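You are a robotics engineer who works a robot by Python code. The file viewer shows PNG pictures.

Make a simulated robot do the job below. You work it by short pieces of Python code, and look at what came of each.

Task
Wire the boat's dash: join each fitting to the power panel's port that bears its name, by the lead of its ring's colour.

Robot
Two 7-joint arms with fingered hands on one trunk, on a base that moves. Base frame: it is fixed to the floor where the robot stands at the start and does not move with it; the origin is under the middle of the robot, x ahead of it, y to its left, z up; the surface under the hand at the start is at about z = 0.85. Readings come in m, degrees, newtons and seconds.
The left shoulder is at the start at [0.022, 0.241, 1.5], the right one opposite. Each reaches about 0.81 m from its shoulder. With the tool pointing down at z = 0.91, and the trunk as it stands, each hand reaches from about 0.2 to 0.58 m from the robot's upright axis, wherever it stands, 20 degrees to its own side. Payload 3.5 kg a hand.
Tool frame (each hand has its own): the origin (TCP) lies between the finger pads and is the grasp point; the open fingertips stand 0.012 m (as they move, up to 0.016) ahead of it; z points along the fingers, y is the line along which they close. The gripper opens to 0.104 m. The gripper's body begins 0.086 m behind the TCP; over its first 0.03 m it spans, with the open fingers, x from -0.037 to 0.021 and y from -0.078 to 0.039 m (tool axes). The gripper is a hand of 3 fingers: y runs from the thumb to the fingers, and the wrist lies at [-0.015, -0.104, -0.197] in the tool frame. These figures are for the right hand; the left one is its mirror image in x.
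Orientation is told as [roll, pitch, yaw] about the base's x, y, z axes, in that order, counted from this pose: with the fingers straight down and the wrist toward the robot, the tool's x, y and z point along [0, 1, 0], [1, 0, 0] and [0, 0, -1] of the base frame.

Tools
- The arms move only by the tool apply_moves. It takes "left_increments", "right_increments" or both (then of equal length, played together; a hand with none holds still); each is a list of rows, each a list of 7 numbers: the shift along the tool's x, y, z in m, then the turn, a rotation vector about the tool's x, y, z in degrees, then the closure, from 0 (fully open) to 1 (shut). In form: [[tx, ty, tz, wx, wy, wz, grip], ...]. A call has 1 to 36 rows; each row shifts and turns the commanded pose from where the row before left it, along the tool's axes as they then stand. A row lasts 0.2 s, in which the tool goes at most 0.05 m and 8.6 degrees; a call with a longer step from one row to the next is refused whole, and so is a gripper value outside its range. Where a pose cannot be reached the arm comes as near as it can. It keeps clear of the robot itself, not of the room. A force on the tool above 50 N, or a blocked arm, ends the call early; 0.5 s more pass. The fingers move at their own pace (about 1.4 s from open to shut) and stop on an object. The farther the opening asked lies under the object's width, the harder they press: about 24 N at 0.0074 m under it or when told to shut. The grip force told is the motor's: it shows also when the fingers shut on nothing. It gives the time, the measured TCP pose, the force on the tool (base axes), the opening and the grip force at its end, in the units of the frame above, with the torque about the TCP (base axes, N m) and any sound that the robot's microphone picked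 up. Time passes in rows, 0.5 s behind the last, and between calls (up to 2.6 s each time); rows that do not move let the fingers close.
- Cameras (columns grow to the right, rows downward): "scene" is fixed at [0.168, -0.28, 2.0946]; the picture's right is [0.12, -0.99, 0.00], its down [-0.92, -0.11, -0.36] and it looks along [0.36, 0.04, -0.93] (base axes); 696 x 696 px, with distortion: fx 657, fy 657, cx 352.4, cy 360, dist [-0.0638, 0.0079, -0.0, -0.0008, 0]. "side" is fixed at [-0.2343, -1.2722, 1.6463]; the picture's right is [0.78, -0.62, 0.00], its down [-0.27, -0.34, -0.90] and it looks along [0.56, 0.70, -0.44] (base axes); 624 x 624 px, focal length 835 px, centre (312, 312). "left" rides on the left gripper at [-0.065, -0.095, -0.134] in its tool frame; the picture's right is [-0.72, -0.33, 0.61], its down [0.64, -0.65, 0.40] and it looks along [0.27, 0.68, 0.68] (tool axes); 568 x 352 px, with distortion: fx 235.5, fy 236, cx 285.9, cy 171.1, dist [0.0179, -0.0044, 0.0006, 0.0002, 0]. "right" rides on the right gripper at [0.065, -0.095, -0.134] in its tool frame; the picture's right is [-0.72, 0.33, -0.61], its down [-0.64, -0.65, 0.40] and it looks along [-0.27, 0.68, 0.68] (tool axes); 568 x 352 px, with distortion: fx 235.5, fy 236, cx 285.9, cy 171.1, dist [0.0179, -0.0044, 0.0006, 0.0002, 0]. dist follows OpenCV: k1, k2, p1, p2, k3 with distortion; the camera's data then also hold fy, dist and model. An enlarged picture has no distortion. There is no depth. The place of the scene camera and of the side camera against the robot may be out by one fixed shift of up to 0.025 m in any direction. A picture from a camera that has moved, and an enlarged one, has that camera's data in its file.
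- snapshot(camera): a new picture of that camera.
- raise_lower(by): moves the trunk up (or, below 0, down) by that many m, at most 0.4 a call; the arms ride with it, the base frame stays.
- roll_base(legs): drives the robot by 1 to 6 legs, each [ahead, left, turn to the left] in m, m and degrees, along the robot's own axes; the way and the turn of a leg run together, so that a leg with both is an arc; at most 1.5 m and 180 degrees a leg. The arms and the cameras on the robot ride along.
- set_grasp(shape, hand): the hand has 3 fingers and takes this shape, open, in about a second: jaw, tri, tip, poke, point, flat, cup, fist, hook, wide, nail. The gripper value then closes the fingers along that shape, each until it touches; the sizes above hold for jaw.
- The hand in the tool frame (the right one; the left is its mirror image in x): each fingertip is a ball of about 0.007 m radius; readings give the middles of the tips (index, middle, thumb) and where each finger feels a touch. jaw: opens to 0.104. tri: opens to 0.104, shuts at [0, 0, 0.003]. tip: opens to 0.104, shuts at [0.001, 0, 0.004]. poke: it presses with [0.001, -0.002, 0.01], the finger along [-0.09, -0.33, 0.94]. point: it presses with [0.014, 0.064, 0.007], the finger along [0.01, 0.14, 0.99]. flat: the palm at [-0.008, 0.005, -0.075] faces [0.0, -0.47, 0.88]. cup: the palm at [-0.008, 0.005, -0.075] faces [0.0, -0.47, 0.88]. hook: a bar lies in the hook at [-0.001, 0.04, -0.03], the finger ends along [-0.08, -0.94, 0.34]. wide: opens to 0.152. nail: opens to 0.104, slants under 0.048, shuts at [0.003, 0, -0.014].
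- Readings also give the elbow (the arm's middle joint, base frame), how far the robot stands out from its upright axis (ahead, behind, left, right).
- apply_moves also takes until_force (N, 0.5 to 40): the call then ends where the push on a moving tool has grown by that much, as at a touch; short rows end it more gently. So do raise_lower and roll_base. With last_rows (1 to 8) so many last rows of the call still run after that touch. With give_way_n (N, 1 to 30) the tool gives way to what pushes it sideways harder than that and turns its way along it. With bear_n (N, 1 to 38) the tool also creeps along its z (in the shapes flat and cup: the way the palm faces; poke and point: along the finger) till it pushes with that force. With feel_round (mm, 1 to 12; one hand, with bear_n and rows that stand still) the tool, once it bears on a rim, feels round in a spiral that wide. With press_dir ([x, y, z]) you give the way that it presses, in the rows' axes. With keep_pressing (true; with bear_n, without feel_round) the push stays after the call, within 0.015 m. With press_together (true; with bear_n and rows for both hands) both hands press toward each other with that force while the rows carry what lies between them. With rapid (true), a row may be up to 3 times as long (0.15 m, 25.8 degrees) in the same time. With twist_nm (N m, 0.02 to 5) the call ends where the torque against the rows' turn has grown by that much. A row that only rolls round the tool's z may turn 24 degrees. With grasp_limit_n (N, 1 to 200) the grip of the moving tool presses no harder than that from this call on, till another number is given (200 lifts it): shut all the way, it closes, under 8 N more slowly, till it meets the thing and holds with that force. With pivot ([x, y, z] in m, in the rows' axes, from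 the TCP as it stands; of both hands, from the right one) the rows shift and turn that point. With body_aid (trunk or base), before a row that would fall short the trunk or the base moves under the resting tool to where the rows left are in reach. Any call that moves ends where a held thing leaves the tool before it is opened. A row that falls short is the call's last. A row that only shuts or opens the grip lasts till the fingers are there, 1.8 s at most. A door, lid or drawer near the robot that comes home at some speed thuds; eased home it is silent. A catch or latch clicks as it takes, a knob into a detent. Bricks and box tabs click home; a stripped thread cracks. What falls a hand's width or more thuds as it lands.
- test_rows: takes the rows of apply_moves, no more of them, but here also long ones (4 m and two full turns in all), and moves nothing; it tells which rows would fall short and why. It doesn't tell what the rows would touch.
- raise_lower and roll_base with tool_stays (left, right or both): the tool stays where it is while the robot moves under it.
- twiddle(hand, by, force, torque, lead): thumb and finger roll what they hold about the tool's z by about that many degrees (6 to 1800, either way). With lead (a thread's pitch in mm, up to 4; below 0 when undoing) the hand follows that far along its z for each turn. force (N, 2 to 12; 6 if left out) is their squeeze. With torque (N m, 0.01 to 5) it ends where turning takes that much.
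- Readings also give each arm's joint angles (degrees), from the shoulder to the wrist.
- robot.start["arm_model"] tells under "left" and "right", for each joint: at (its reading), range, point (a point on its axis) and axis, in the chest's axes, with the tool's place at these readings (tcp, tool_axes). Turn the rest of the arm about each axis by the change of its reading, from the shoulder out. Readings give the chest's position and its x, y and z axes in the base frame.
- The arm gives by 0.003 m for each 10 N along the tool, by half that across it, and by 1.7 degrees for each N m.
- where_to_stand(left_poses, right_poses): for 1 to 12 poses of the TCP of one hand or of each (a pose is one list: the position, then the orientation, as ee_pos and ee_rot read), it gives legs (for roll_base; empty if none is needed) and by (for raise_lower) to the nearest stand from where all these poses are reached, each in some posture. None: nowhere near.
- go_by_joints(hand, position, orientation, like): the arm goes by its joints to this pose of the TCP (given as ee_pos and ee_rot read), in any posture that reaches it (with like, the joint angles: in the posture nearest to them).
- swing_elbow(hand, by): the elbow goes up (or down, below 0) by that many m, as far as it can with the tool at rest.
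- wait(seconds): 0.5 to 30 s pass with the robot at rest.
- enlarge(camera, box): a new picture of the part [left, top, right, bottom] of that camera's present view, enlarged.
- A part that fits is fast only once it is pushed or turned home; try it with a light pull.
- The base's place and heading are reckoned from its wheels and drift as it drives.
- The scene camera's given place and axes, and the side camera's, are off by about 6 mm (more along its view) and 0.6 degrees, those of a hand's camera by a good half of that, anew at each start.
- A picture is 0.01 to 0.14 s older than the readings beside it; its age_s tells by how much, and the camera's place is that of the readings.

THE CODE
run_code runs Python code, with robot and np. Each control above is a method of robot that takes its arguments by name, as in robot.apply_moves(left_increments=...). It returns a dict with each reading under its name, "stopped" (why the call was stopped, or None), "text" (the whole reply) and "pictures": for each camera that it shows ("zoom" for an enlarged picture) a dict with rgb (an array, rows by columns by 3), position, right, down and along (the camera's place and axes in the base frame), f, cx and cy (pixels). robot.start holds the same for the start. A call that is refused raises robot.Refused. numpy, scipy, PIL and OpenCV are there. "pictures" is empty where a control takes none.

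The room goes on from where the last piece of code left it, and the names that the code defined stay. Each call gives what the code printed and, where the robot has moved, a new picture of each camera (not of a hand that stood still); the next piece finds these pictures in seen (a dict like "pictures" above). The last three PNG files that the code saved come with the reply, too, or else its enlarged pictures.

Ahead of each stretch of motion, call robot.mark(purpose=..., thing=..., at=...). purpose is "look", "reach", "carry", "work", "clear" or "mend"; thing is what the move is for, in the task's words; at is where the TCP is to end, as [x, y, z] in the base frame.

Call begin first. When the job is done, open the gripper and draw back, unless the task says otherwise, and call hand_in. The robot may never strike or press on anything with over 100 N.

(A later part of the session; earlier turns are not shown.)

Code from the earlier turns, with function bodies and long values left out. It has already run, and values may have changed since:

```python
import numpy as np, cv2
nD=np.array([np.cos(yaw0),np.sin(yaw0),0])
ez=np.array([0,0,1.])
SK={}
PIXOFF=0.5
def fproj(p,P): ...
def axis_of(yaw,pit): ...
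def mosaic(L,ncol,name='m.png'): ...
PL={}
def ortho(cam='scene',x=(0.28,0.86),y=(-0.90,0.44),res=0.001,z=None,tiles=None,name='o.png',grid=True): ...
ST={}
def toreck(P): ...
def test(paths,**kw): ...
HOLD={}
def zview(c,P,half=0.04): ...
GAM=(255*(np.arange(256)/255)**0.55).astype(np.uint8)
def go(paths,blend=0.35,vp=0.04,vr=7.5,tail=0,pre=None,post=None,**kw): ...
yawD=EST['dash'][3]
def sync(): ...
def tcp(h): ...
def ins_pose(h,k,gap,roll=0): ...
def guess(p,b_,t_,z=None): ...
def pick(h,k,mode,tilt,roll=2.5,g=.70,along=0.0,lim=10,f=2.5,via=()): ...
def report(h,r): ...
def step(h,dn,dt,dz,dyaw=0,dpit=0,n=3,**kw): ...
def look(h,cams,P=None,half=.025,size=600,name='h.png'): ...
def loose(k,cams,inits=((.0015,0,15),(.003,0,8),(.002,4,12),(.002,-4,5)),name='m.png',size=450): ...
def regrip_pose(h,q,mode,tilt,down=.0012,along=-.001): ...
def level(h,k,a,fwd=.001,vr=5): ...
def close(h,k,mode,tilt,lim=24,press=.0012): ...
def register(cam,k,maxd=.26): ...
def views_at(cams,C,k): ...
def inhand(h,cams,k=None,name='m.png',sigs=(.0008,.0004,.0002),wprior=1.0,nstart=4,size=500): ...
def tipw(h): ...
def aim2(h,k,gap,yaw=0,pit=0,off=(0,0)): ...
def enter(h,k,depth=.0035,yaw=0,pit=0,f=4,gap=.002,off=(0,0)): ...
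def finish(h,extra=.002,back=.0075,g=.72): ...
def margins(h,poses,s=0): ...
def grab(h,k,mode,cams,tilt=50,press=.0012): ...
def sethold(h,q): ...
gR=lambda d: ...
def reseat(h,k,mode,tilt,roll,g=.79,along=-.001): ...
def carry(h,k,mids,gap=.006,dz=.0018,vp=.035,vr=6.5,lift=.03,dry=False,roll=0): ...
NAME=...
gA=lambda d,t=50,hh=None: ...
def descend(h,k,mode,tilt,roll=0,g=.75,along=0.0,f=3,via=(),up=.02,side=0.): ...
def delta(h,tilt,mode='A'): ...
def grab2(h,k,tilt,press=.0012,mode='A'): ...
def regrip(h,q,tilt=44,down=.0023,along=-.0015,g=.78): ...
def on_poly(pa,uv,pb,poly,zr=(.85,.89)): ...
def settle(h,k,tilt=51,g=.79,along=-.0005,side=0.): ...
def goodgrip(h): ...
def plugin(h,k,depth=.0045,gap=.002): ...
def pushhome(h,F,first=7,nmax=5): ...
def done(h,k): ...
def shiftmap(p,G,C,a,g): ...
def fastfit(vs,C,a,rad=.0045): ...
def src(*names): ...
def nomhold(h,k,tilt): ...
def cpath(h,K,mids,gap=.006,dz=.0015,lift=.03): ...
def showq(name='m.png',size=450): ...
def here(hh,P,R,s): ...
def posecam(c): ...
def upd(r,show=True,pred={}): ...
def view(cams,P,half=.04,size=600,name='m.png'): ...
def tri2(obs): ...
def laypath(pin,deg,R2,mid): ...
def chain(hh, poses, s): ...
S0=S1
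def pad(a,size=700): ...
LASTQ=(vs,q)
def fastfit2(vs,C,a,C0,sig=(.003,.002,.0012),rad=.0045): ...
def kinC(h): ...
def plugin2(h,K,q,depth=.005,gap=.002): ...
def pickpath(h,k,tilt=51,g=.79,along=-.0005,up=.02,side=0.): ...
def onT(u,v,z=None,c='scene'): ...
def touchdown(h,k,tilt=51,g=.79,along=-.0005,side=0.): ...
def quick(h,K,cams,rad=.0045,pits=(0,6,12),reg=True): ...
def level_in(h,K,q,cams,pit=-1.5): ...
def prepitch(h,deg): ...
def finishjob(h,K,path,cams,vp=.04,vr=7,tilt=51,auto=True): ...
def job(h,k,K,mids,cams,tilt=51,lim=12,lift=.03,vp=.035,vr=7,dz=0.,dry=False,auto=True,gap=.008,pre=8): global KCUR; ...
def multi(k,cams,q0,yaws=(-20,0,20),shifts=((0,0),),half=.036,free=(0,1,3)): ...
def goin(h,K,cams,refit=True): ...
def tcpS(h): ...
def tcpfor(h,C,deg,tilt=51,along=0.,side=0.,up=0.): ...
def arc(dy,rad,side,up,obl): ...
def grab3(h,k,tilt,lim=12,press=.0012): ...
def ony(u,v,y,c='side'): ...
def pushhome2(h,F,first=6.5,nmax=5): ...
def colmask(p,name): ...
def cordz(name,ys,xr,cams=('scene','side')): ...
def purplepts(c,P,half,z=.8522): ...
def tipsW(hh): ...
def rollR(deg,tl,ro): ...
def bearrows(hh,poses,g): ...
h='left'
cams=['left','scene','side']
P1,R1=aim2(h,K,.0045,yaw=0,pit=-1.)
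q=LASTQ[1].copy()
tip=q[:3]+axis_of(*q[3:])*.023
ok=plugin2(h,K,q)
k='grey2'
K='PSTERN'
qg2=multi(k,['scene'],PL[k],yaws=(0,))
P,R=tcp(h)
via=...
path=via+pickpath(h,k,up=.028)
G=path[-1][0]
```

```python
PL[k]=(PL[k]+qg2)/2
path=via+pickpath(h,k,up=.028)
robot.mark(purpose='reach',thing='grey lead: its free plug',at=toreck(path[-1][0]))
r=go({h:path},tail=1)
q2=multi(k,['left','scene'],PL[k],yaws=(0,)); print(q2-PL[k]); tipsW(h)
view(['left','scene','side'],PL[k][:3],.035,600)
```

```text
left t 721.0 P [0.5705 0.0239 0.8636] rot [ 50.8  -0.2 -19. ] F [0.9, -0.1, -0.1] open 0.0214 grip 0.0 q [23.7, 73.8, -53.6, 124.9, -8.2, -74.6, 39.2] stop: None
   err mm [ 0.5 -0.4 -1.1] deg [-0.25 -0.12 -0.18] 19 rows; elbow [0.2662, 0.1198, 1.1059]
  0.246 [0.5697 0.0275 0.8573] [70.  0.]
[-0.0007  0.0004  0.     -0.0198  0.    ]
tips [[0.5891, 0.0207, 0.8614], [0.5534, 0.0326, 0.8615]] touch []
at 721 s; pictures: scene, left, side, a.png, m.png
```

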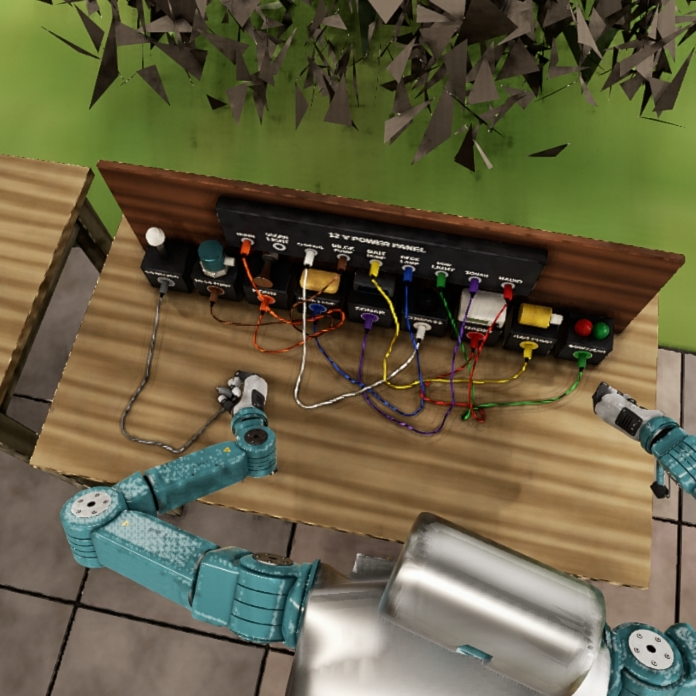

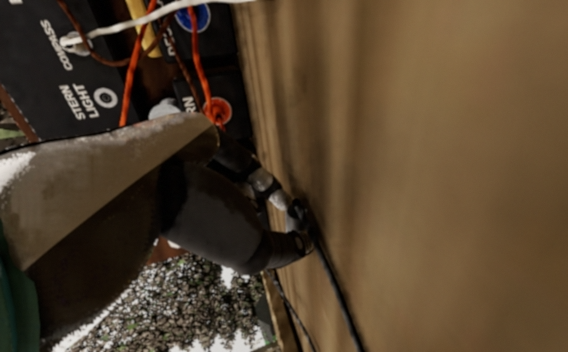

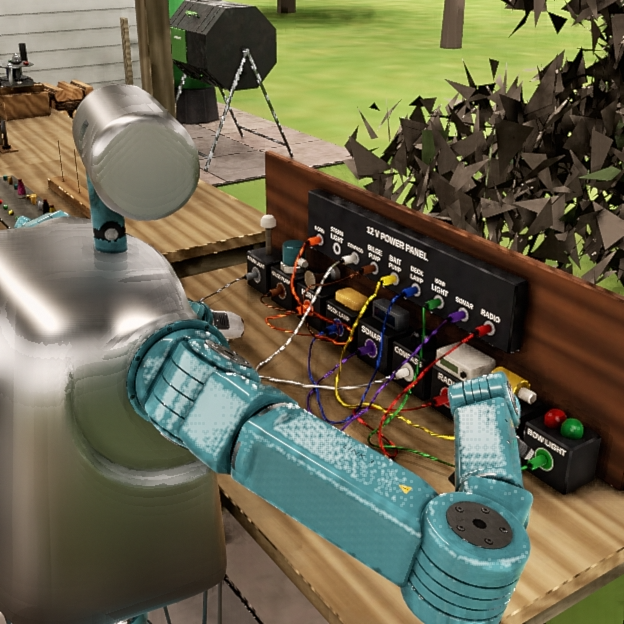

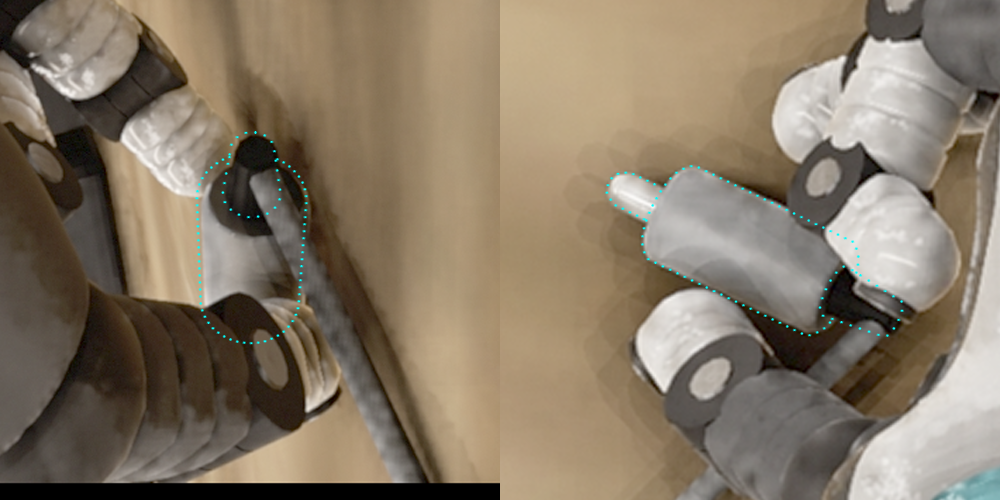

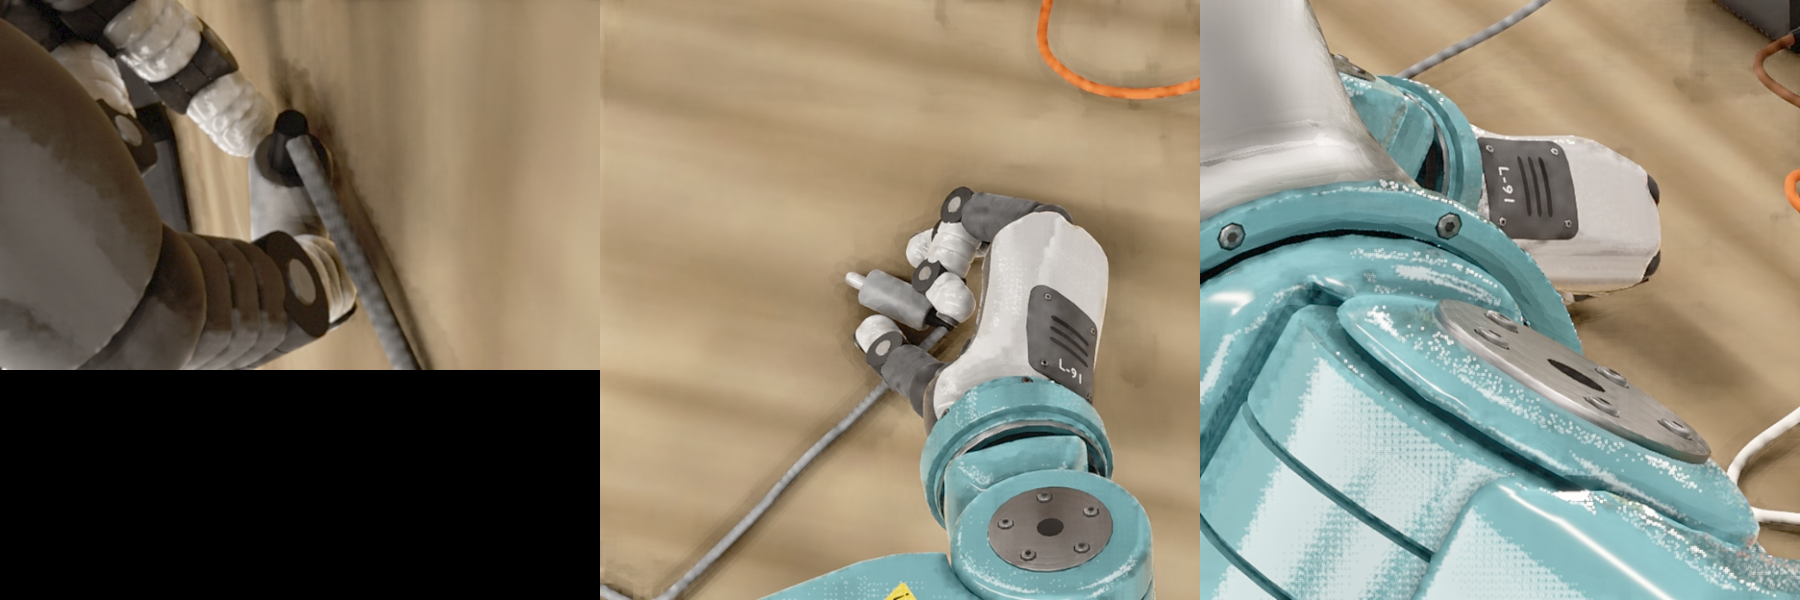

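```python
PL[k]=q2.copy(); PL[k][3]=np.radians(70.7)
z=touchdown(h,k)
if z<=.0124:
    res=job(h,k,K,[((.605,.025,.96),48),((.675,-.025,1.04),12)],['left','scene','side'],pre=2,auto=False,dz=.002); print(res)
```

```text
>> left_touch: [[-0.0036, 0.0207, 0.0133], -, -] | stopped in row 4 (left hand): the force on the tool changed by as much as was asked; the commanded pose now lies on the row's line, as far along as the tool got
left t 722.4 P [0.5699 0.0246 0.8608] rot [ 50.8  -0.2 -19. ] F [-0.1, -1.0, 1.4] open 0.0207 grip 0.2 q [23.3, 73.8, -53.6, 124.8, -8.6, -74.3, 39.5] stop: stopped in row 4 (left hand): the force on the tool changed by as much as was asked; the commanded pose now lies on the row's line, as far along as the tool got
TCP over table mm 11.0 tips [[0.0002, 0.0186, 0.0038], [0.0087, -0.0042, -0.0462], [0.0004, -0.0191, 0.0036]]
15 rows: every row is in reach | left fingertips at the last pose, as now bent (base frame): [[0.785, -0.08, 1.026], [0.755, -0.055, 1.066], [0.788, -0.043, 1.027]]
  >> left_mean force: [0.56, 0.44, 1.69] | left_touch: [[-0.0008, 0.0098, 0.0054], -, [-0.0011, -0.0088, 0.0059]] | right_mean force: [-0.32, -0.02, 0.17]
left t 723.5 P [0.5697 0.0241 0.8604] rot [ 50.8  -0.2 -19. ] F [-0.2, 0.7, 2.2] open 0.0199 grip 5.1 q [23.2, 73.7, -53.6, 124.7, -8.7, -74.3, 39.5] stop: None
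touch down 4.3 tips down 1.8
[[-0.0005, 0.0135, 0.0035], [0.009, -0.0042, -0.0551], [0.0001, -0.0132, 0.0018]] [[-0.0008, 0.0098, 0.0054], None, [-0.0011, -0.0088, 0.0059]]
  >> left_touch: [[-0.0014, 0.0077, 0.0029], -, [0.0004, -0.008, 0.0029]]
left t 727.4 P [ 0.7808 -0.0582  1.0285] rot [ 48.7  -0.3 -94.6] F [-0.6, 0.2, -0.3] open 0.0122 grip 5.4 q [-47.8, 139.6, 6.3, 69.3, 43.7, 45.8, 8.4] stop: None
   err mm [ 0.5  0.1 -1.2] deg [-0.29  0.13  0.25] 16 rows; elbow [0.4198, 0.0176, 1.3114]
[[-0.0008, 0.0117, 0.0038], [0.0079, -0.0023, -0.0593], [0.0005, -0.0128, 0.0026]] [[-0.0014, 0.0077, 0.0029], None, [0.0004, -0.008, 0.0029]]
touch down 2.3 tips down 2.2
 reg left [0. 0. 0.] []
fit 0.212 tip-socket [-6.1 -0.5 -0.5] yaw,pitch off [-0.3 -0.5] vs fingers [ 1.5 -0.8 -1.9] t 727.4
fit 0.212 tip-socket [-6.1 -0.4 -0.5] yaw,pitch off [-0.  -0.5] vs fingers [ 1.5 -0.8 -1.9] t 727.4
fit 0.200 tip-socket [-6.1 -1.1 -0.2] yaw,pitch off [-2.5 -0.4] vs fingers [ 1.5 -0.4 -1.7] t 727.4
fit?
at 727 s; pictures: scene, left, side, m.png
```

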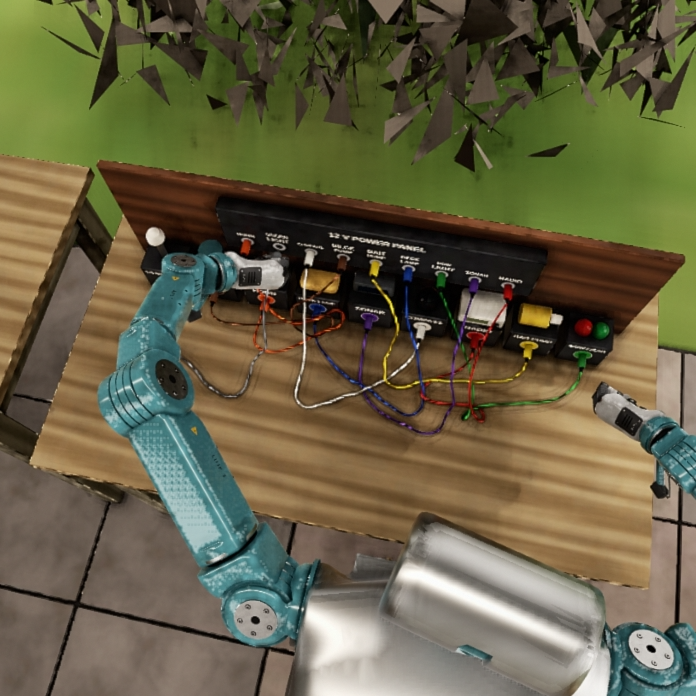

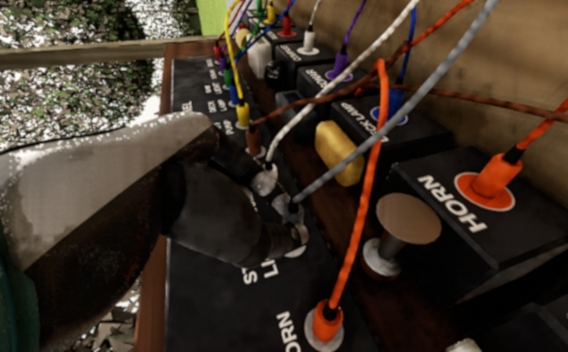

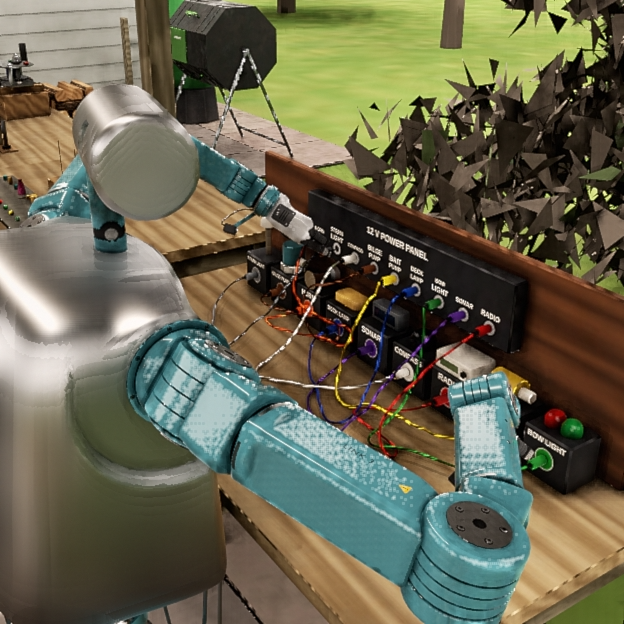

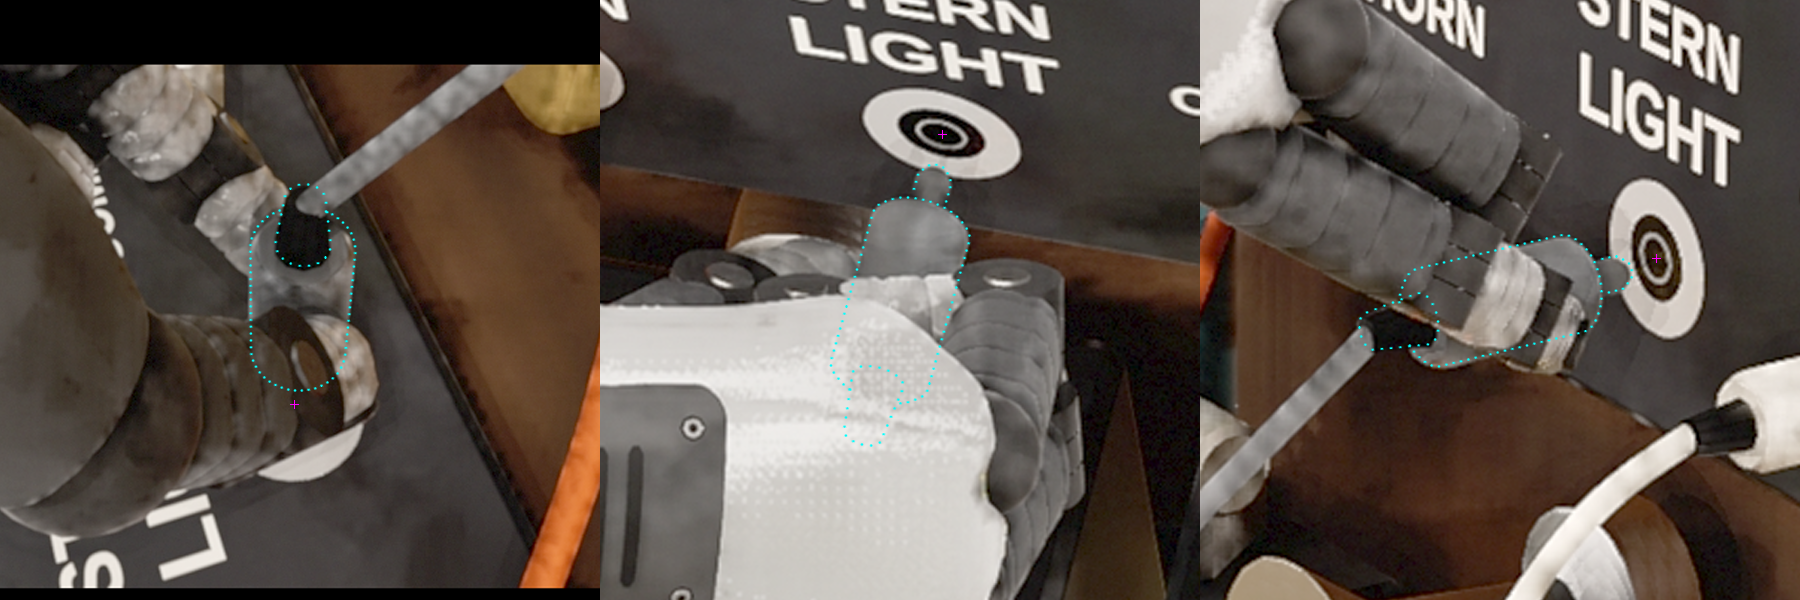

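```python
q=LASTQ[1].copy(); sethold(h,q); ok=plugin2(h,K,q); print(ok)
if ok: done(h,K)
view(cams,SK[K]-nD*.012,.04,600)
```

```text
F n,t,z [-3.45 -0.66  0.14] T [-0.02, -0.02, -0.03] TCP [-23.9   0.    3.5] rot [49.1, -0.2, -94.7] grip 12.3 [[-0.0014, 0.0079, 0.0028], None, [-0.0005, -0.0078, 0.002]] None []
touch down 2.3 tips down 1.9
F n,t,z [-11.12   0.42   0.54] T [0.01, -0.01, 0.03] TCP [-19.5   0.2   3.1] rot [49.0, -0.2, -94.7] grip 23.9 [[-0.0015, 0.0081, 0.0031], None, [-0.0011, -0.0068, 0.0017]] None []
F n,t,z [-8.63 -0.23  0.09] T [-0.01, 0.03, -0.01] TCP [-17.4   0.7   4.5] rot [49.1, -0.2, -94.7] grip 24.4 [[-0.0021, 0.0088, 0.0029], None, [-0.0011, -0.0067, 0.002]] None ['heard: snap']
True
left t 734.7 P [ 0.7963 -0.0586  1.0288] rot [ 49.1  -0.1 -94.6] F [-0.5, -0.3, -0.7] open 0.0307 grip 0.2 q [-51.1, 138.7, 11.7, 64.7, 38.5, 45.7, 12.3] stop: None
at 735 s; pictures: scene, left, side, m.png
```

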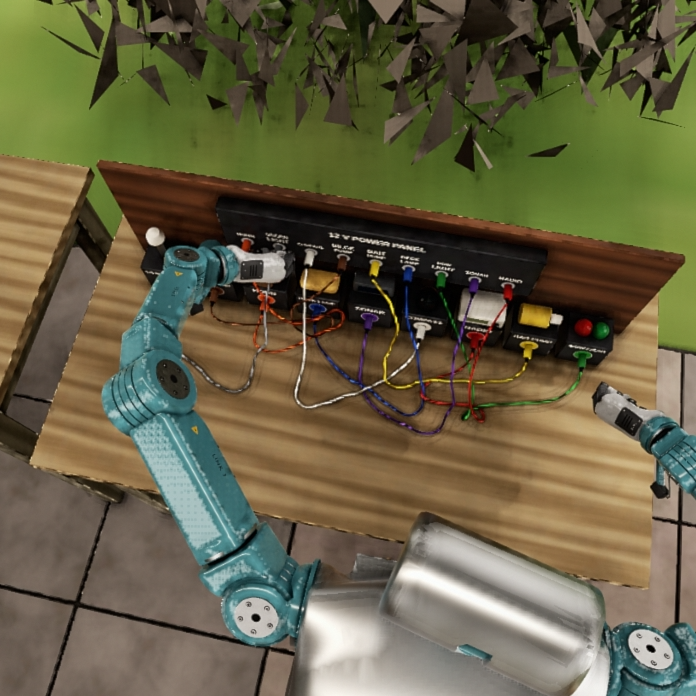

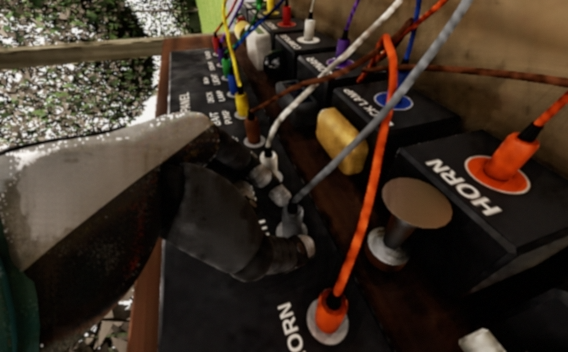

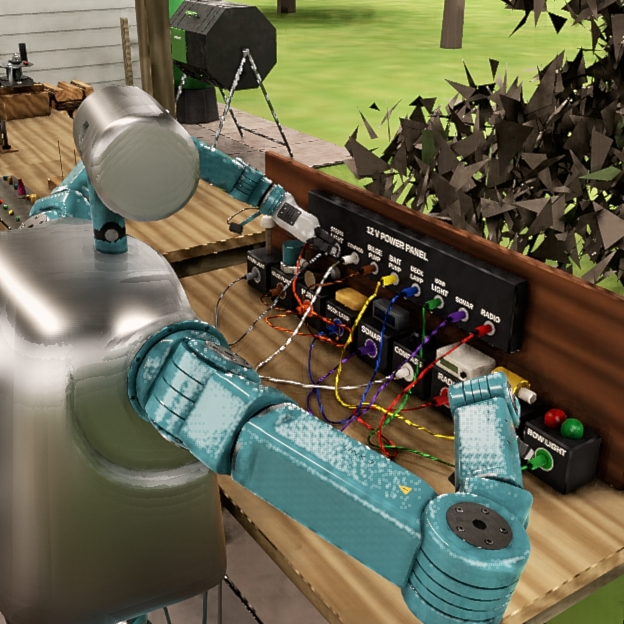

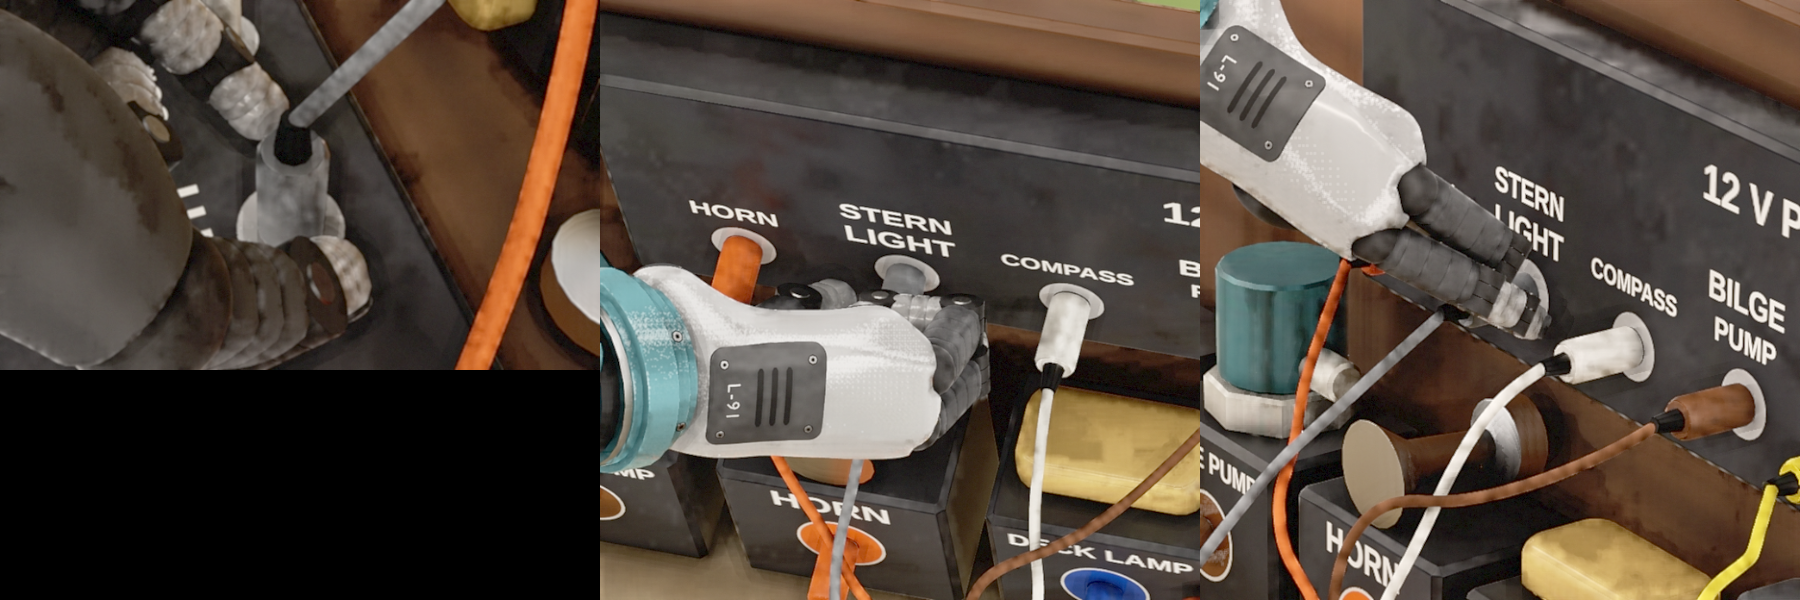

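```python
P,R=tcp('left'); Pr,Rr=tcp('right')
pl=[(P-nD*.026+ez*.032,R,.72),(np.array([.68,-.01,1.08]),gA(5,50,'left'),.45),(np.array([.56,.10,1.06]),gA(25,45,'left'),0.)]
pr=[(np.array([.56,-.76,1.0]),gA(-28,45,'right'),.4),(np.array([.50,-.84,1.02]),gA(-38,45,'right'),0.)]
rt=test({'left':pl,'right':pr},vp=.035)
if 'every row is in reach' in rt['text']:
    robot.mark(purpose='clear',thing='the wired dash',at=toreck(pl[-1][0]))
    r=go({'left':pl,'right':pr},vp=.035,tail=2)
```

```text
11 rows: every row is in reach | left fingertips at the last pose, as now bent (base frame): [[0.574, 0.078, 1.057], [0.536, 0.089, 1.1], [0.555, 0.119, 1.057]] | right fingertips at the last pose, as now bent (base frame): [[0.515, -0.831, 1.016], [0.477, -0.829, 1.059], [0.492, -0.859, 1.017]]
  >> left_mean force: [-0.32, 0.24, 0.42] | right_mean force: [0.19, -0.19, 0.0]
left t 737.5 P [0.5583 0.0999 1.058 ] rot [ 45.   -0.1 -65.3] F [0.1, -0.6, 0.8] open 0.1037 grip 0.0 q [22.4, 130.6, -53.0, 114.3, 37.3, 24.0, 7.1] stop: None
   err mm [-1.7 -0.1 -2. ] deg [-0.09 -0.04 -0.32] 13 rows; elbow [0.1821, 0.0871, 1.3787]
right t 737.5 P [ 0.4994 -0.8406  1.019 ] rot [-45.1  -0.1  52.3] F [0.2, 0.3, -0.3] open 0.0982 grip 0.0 q [56.5, 107.6, -64.3, 133.5, 52.8, -20.9, -16.3] stop: None
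   err mm [-0.6 -0.6 -1. ] deg [ 0.02 -0.14  0.28] 13 rows; elbow [0.081, -0.9271, 1.2523]
at 738 s; pictures: scene, right, left, side
```

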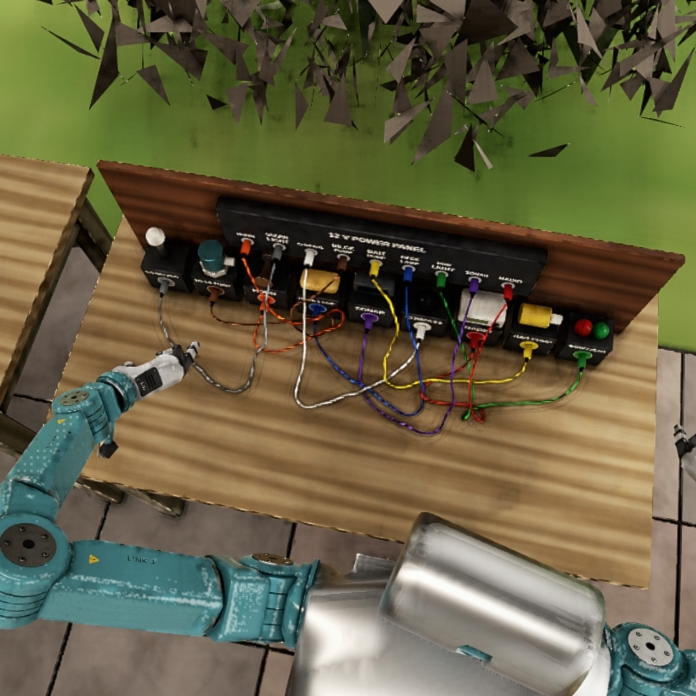

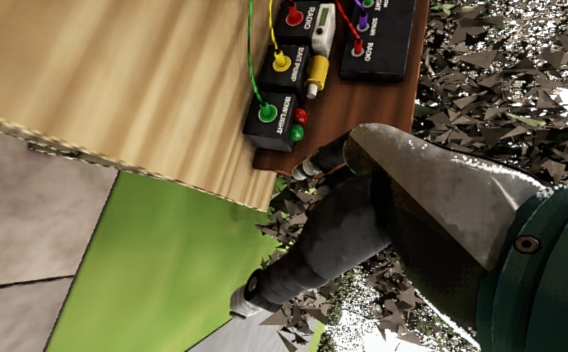

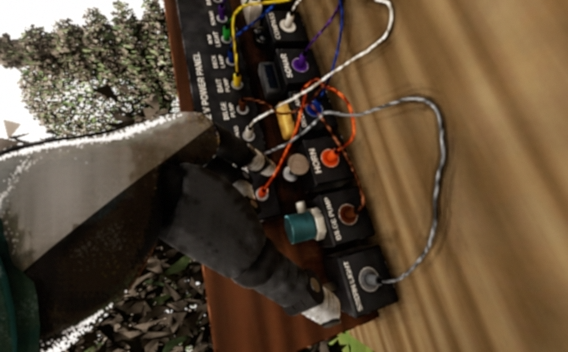

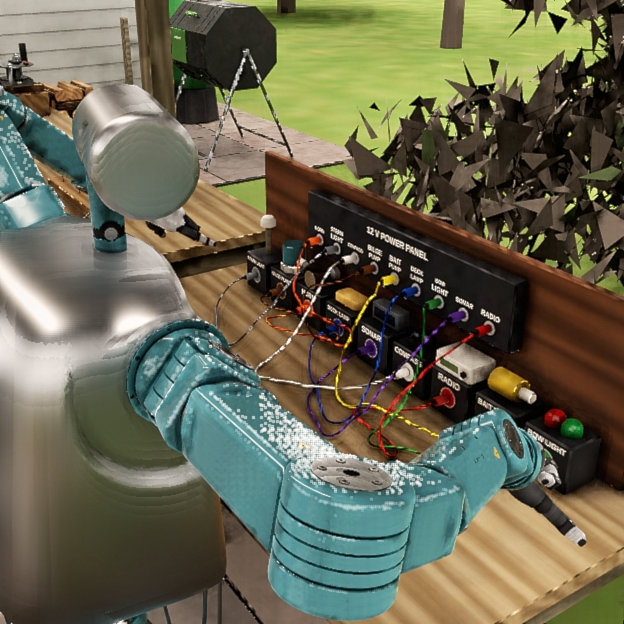

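```python
sync()
names=['STERN','BILGE','HORN','DECK','SONAR','COMPASS','RADIO','BAIT','BOW']
def crop(c,Kk,half=.036,size=300):
    P=SK[Kk]-nD*.008+ez*.006; v=zview(c,P,.05); uv=fproj(v,P)-PIXOFF; dz=(P-v['position'])@v['along']; r_=half*v['f']/dz
    M=np.array([[size/(2*r_),0,size/2-uv[0]*size/(2*r_)],[0,size/(2*r_),size/2-uv[1]*size/(2*r_)]],float)
    return cv2.warpAffine(GAM[v['rgb']],M,(size,size),flags=cv2.INTER_CUBIC)
for nm,grp in [('a.png',names[:5]),('m.png',names[5:])]:
    L=[]
    for c in ['scene','side']:
        for pre_ in 'PF':
            for n_ in grp: L.append(crop('right' if (c=='side' and pre_=='F' and n_ in('BAIT','BOW')) else c,pre_+n_,size=340))
    mosaic(L,len(grp),nm)
_=ortho(x=(0.40,0.98),y=(-0.80,0.32),res=0.0007,grid=False,tiles=[[90,170,370,460],[260,200,540,490],[410,230,690,520]])
```

```text
at 738 s; pictures: a.png, m.png, o.png
```

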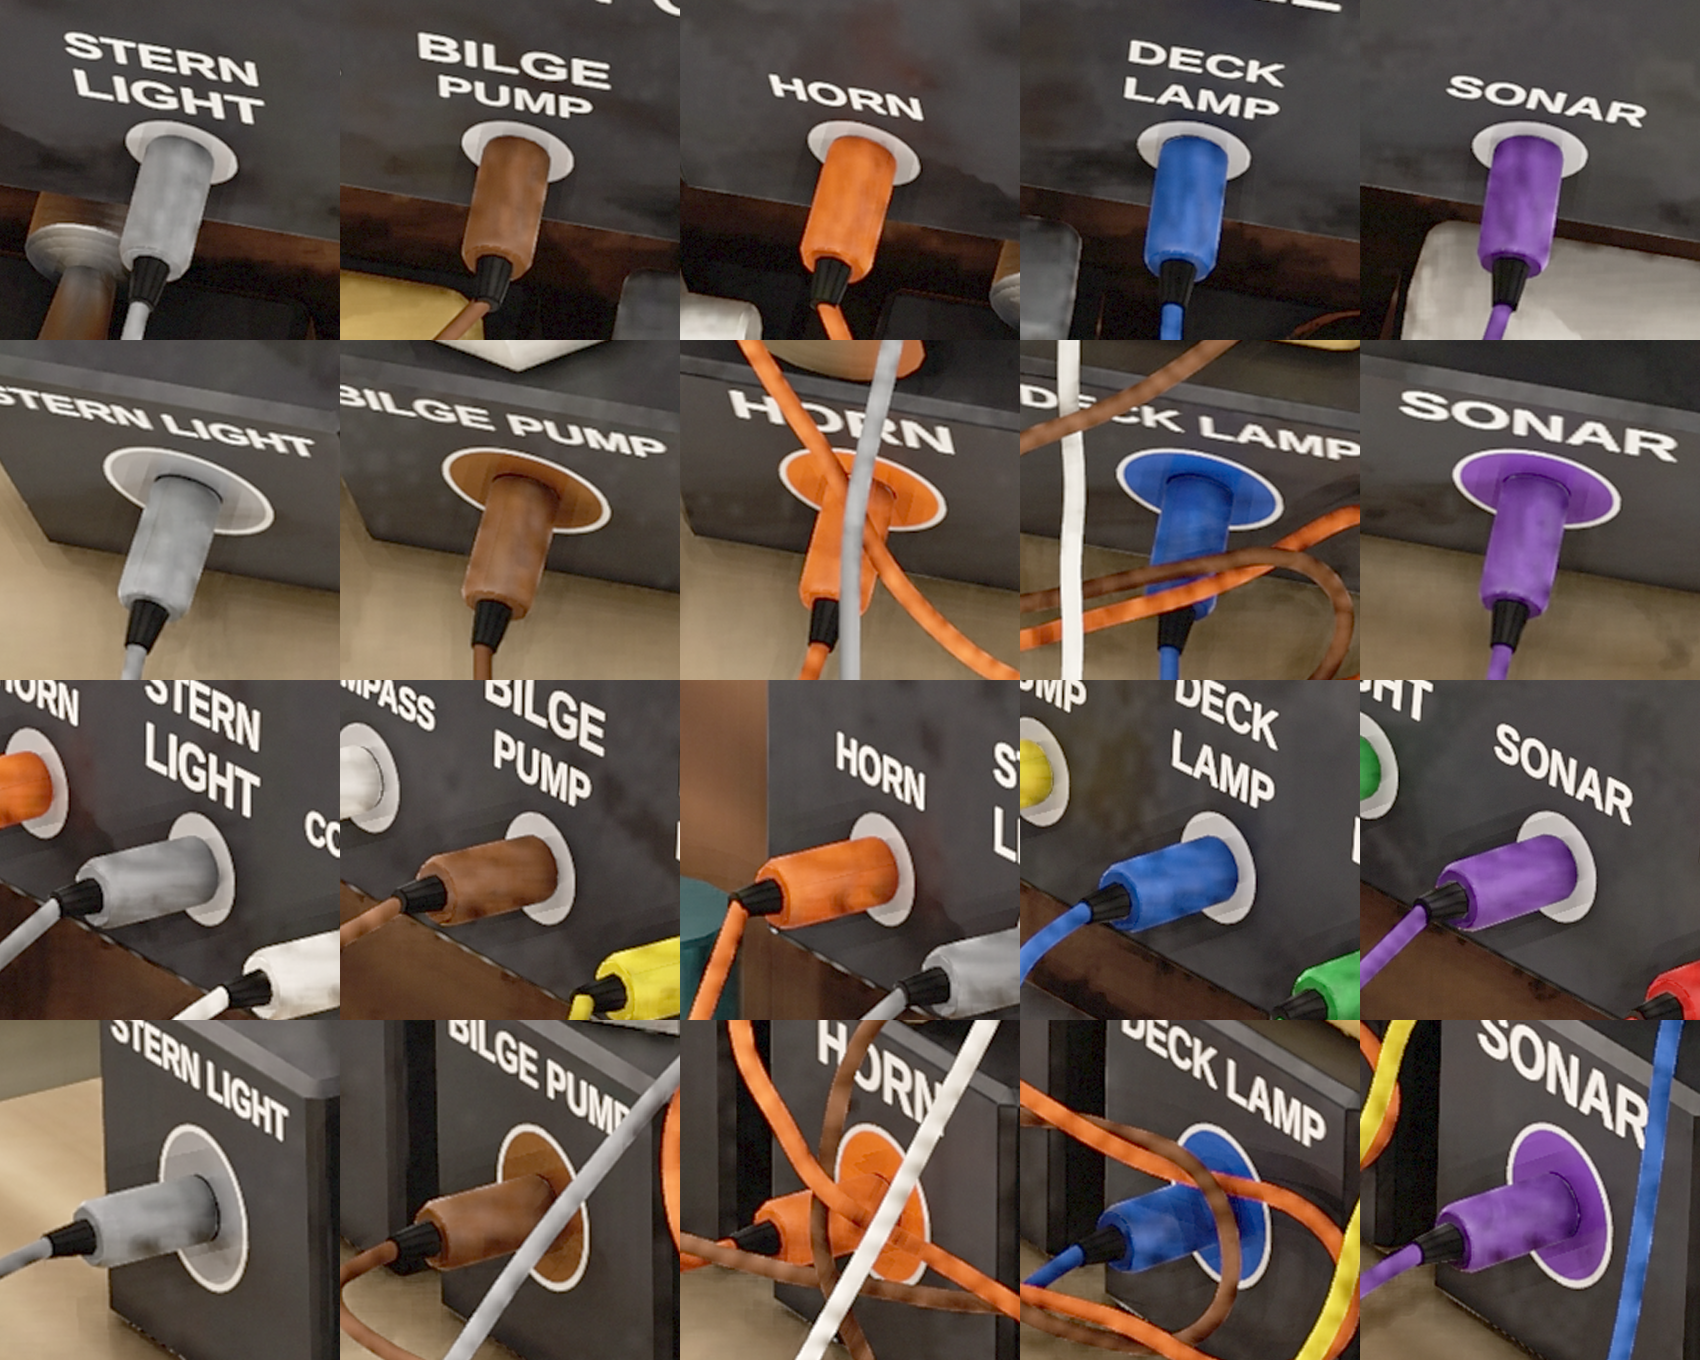

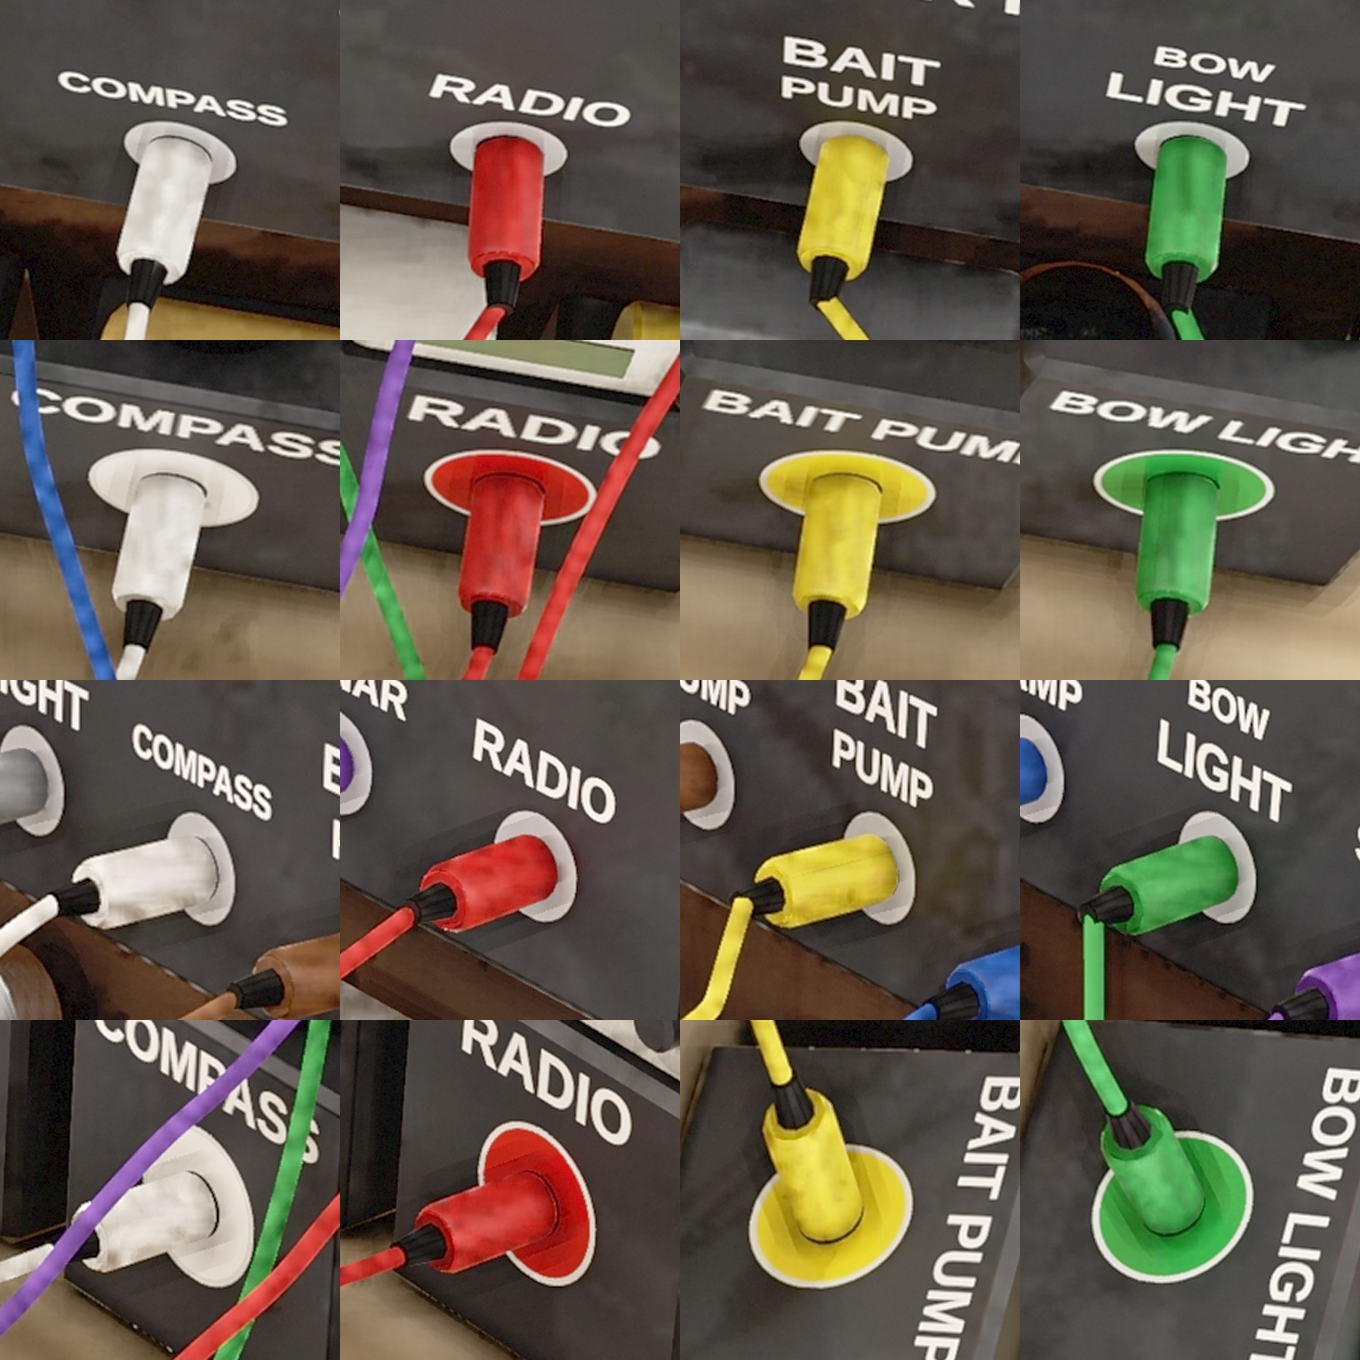

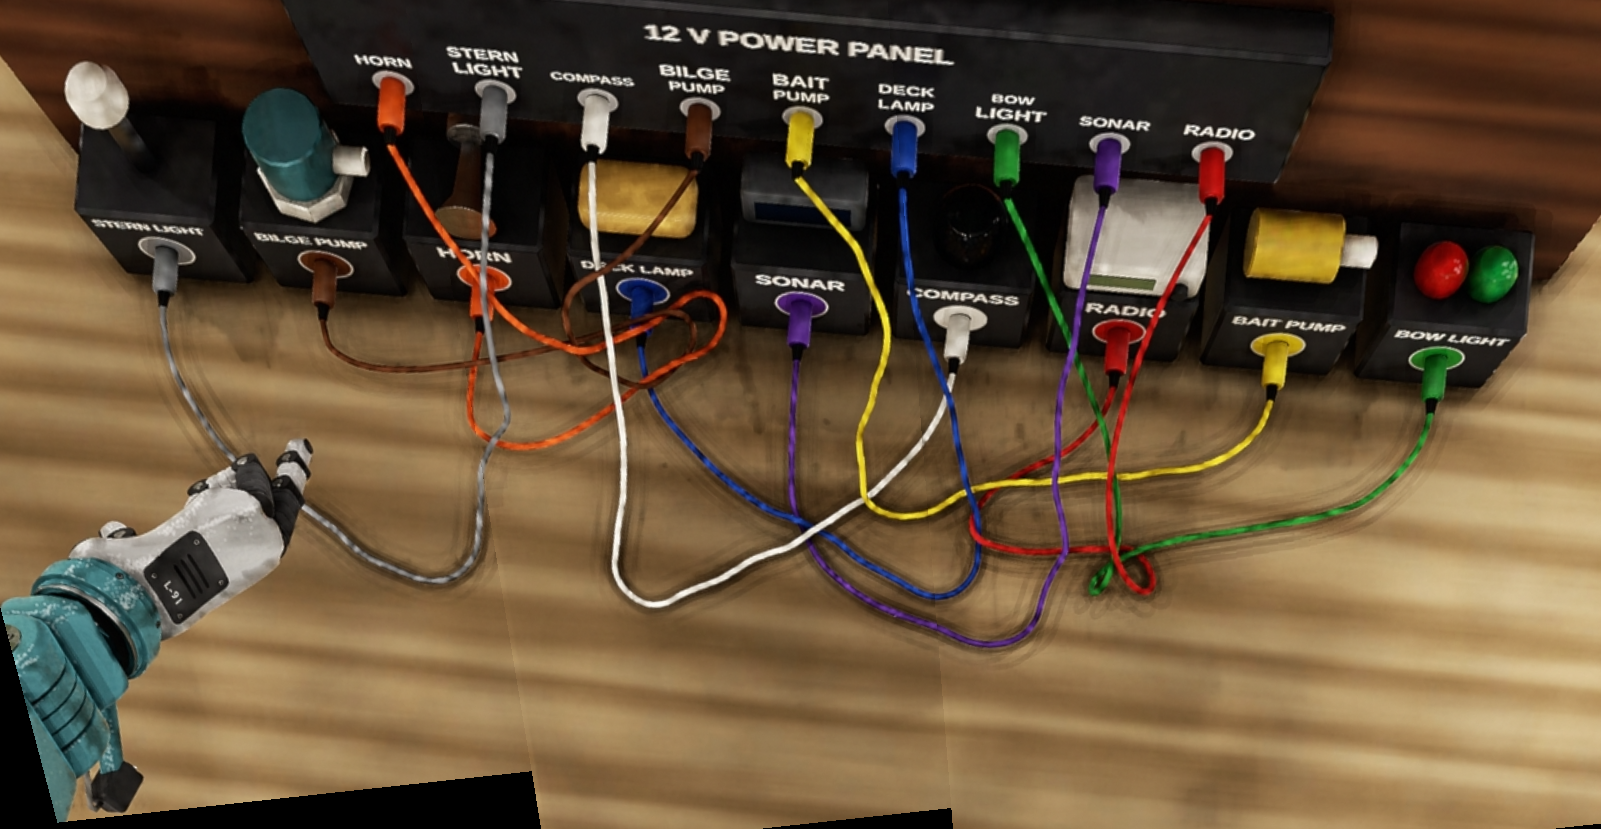

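Request:
hand_in()

```text
Handed in.
```

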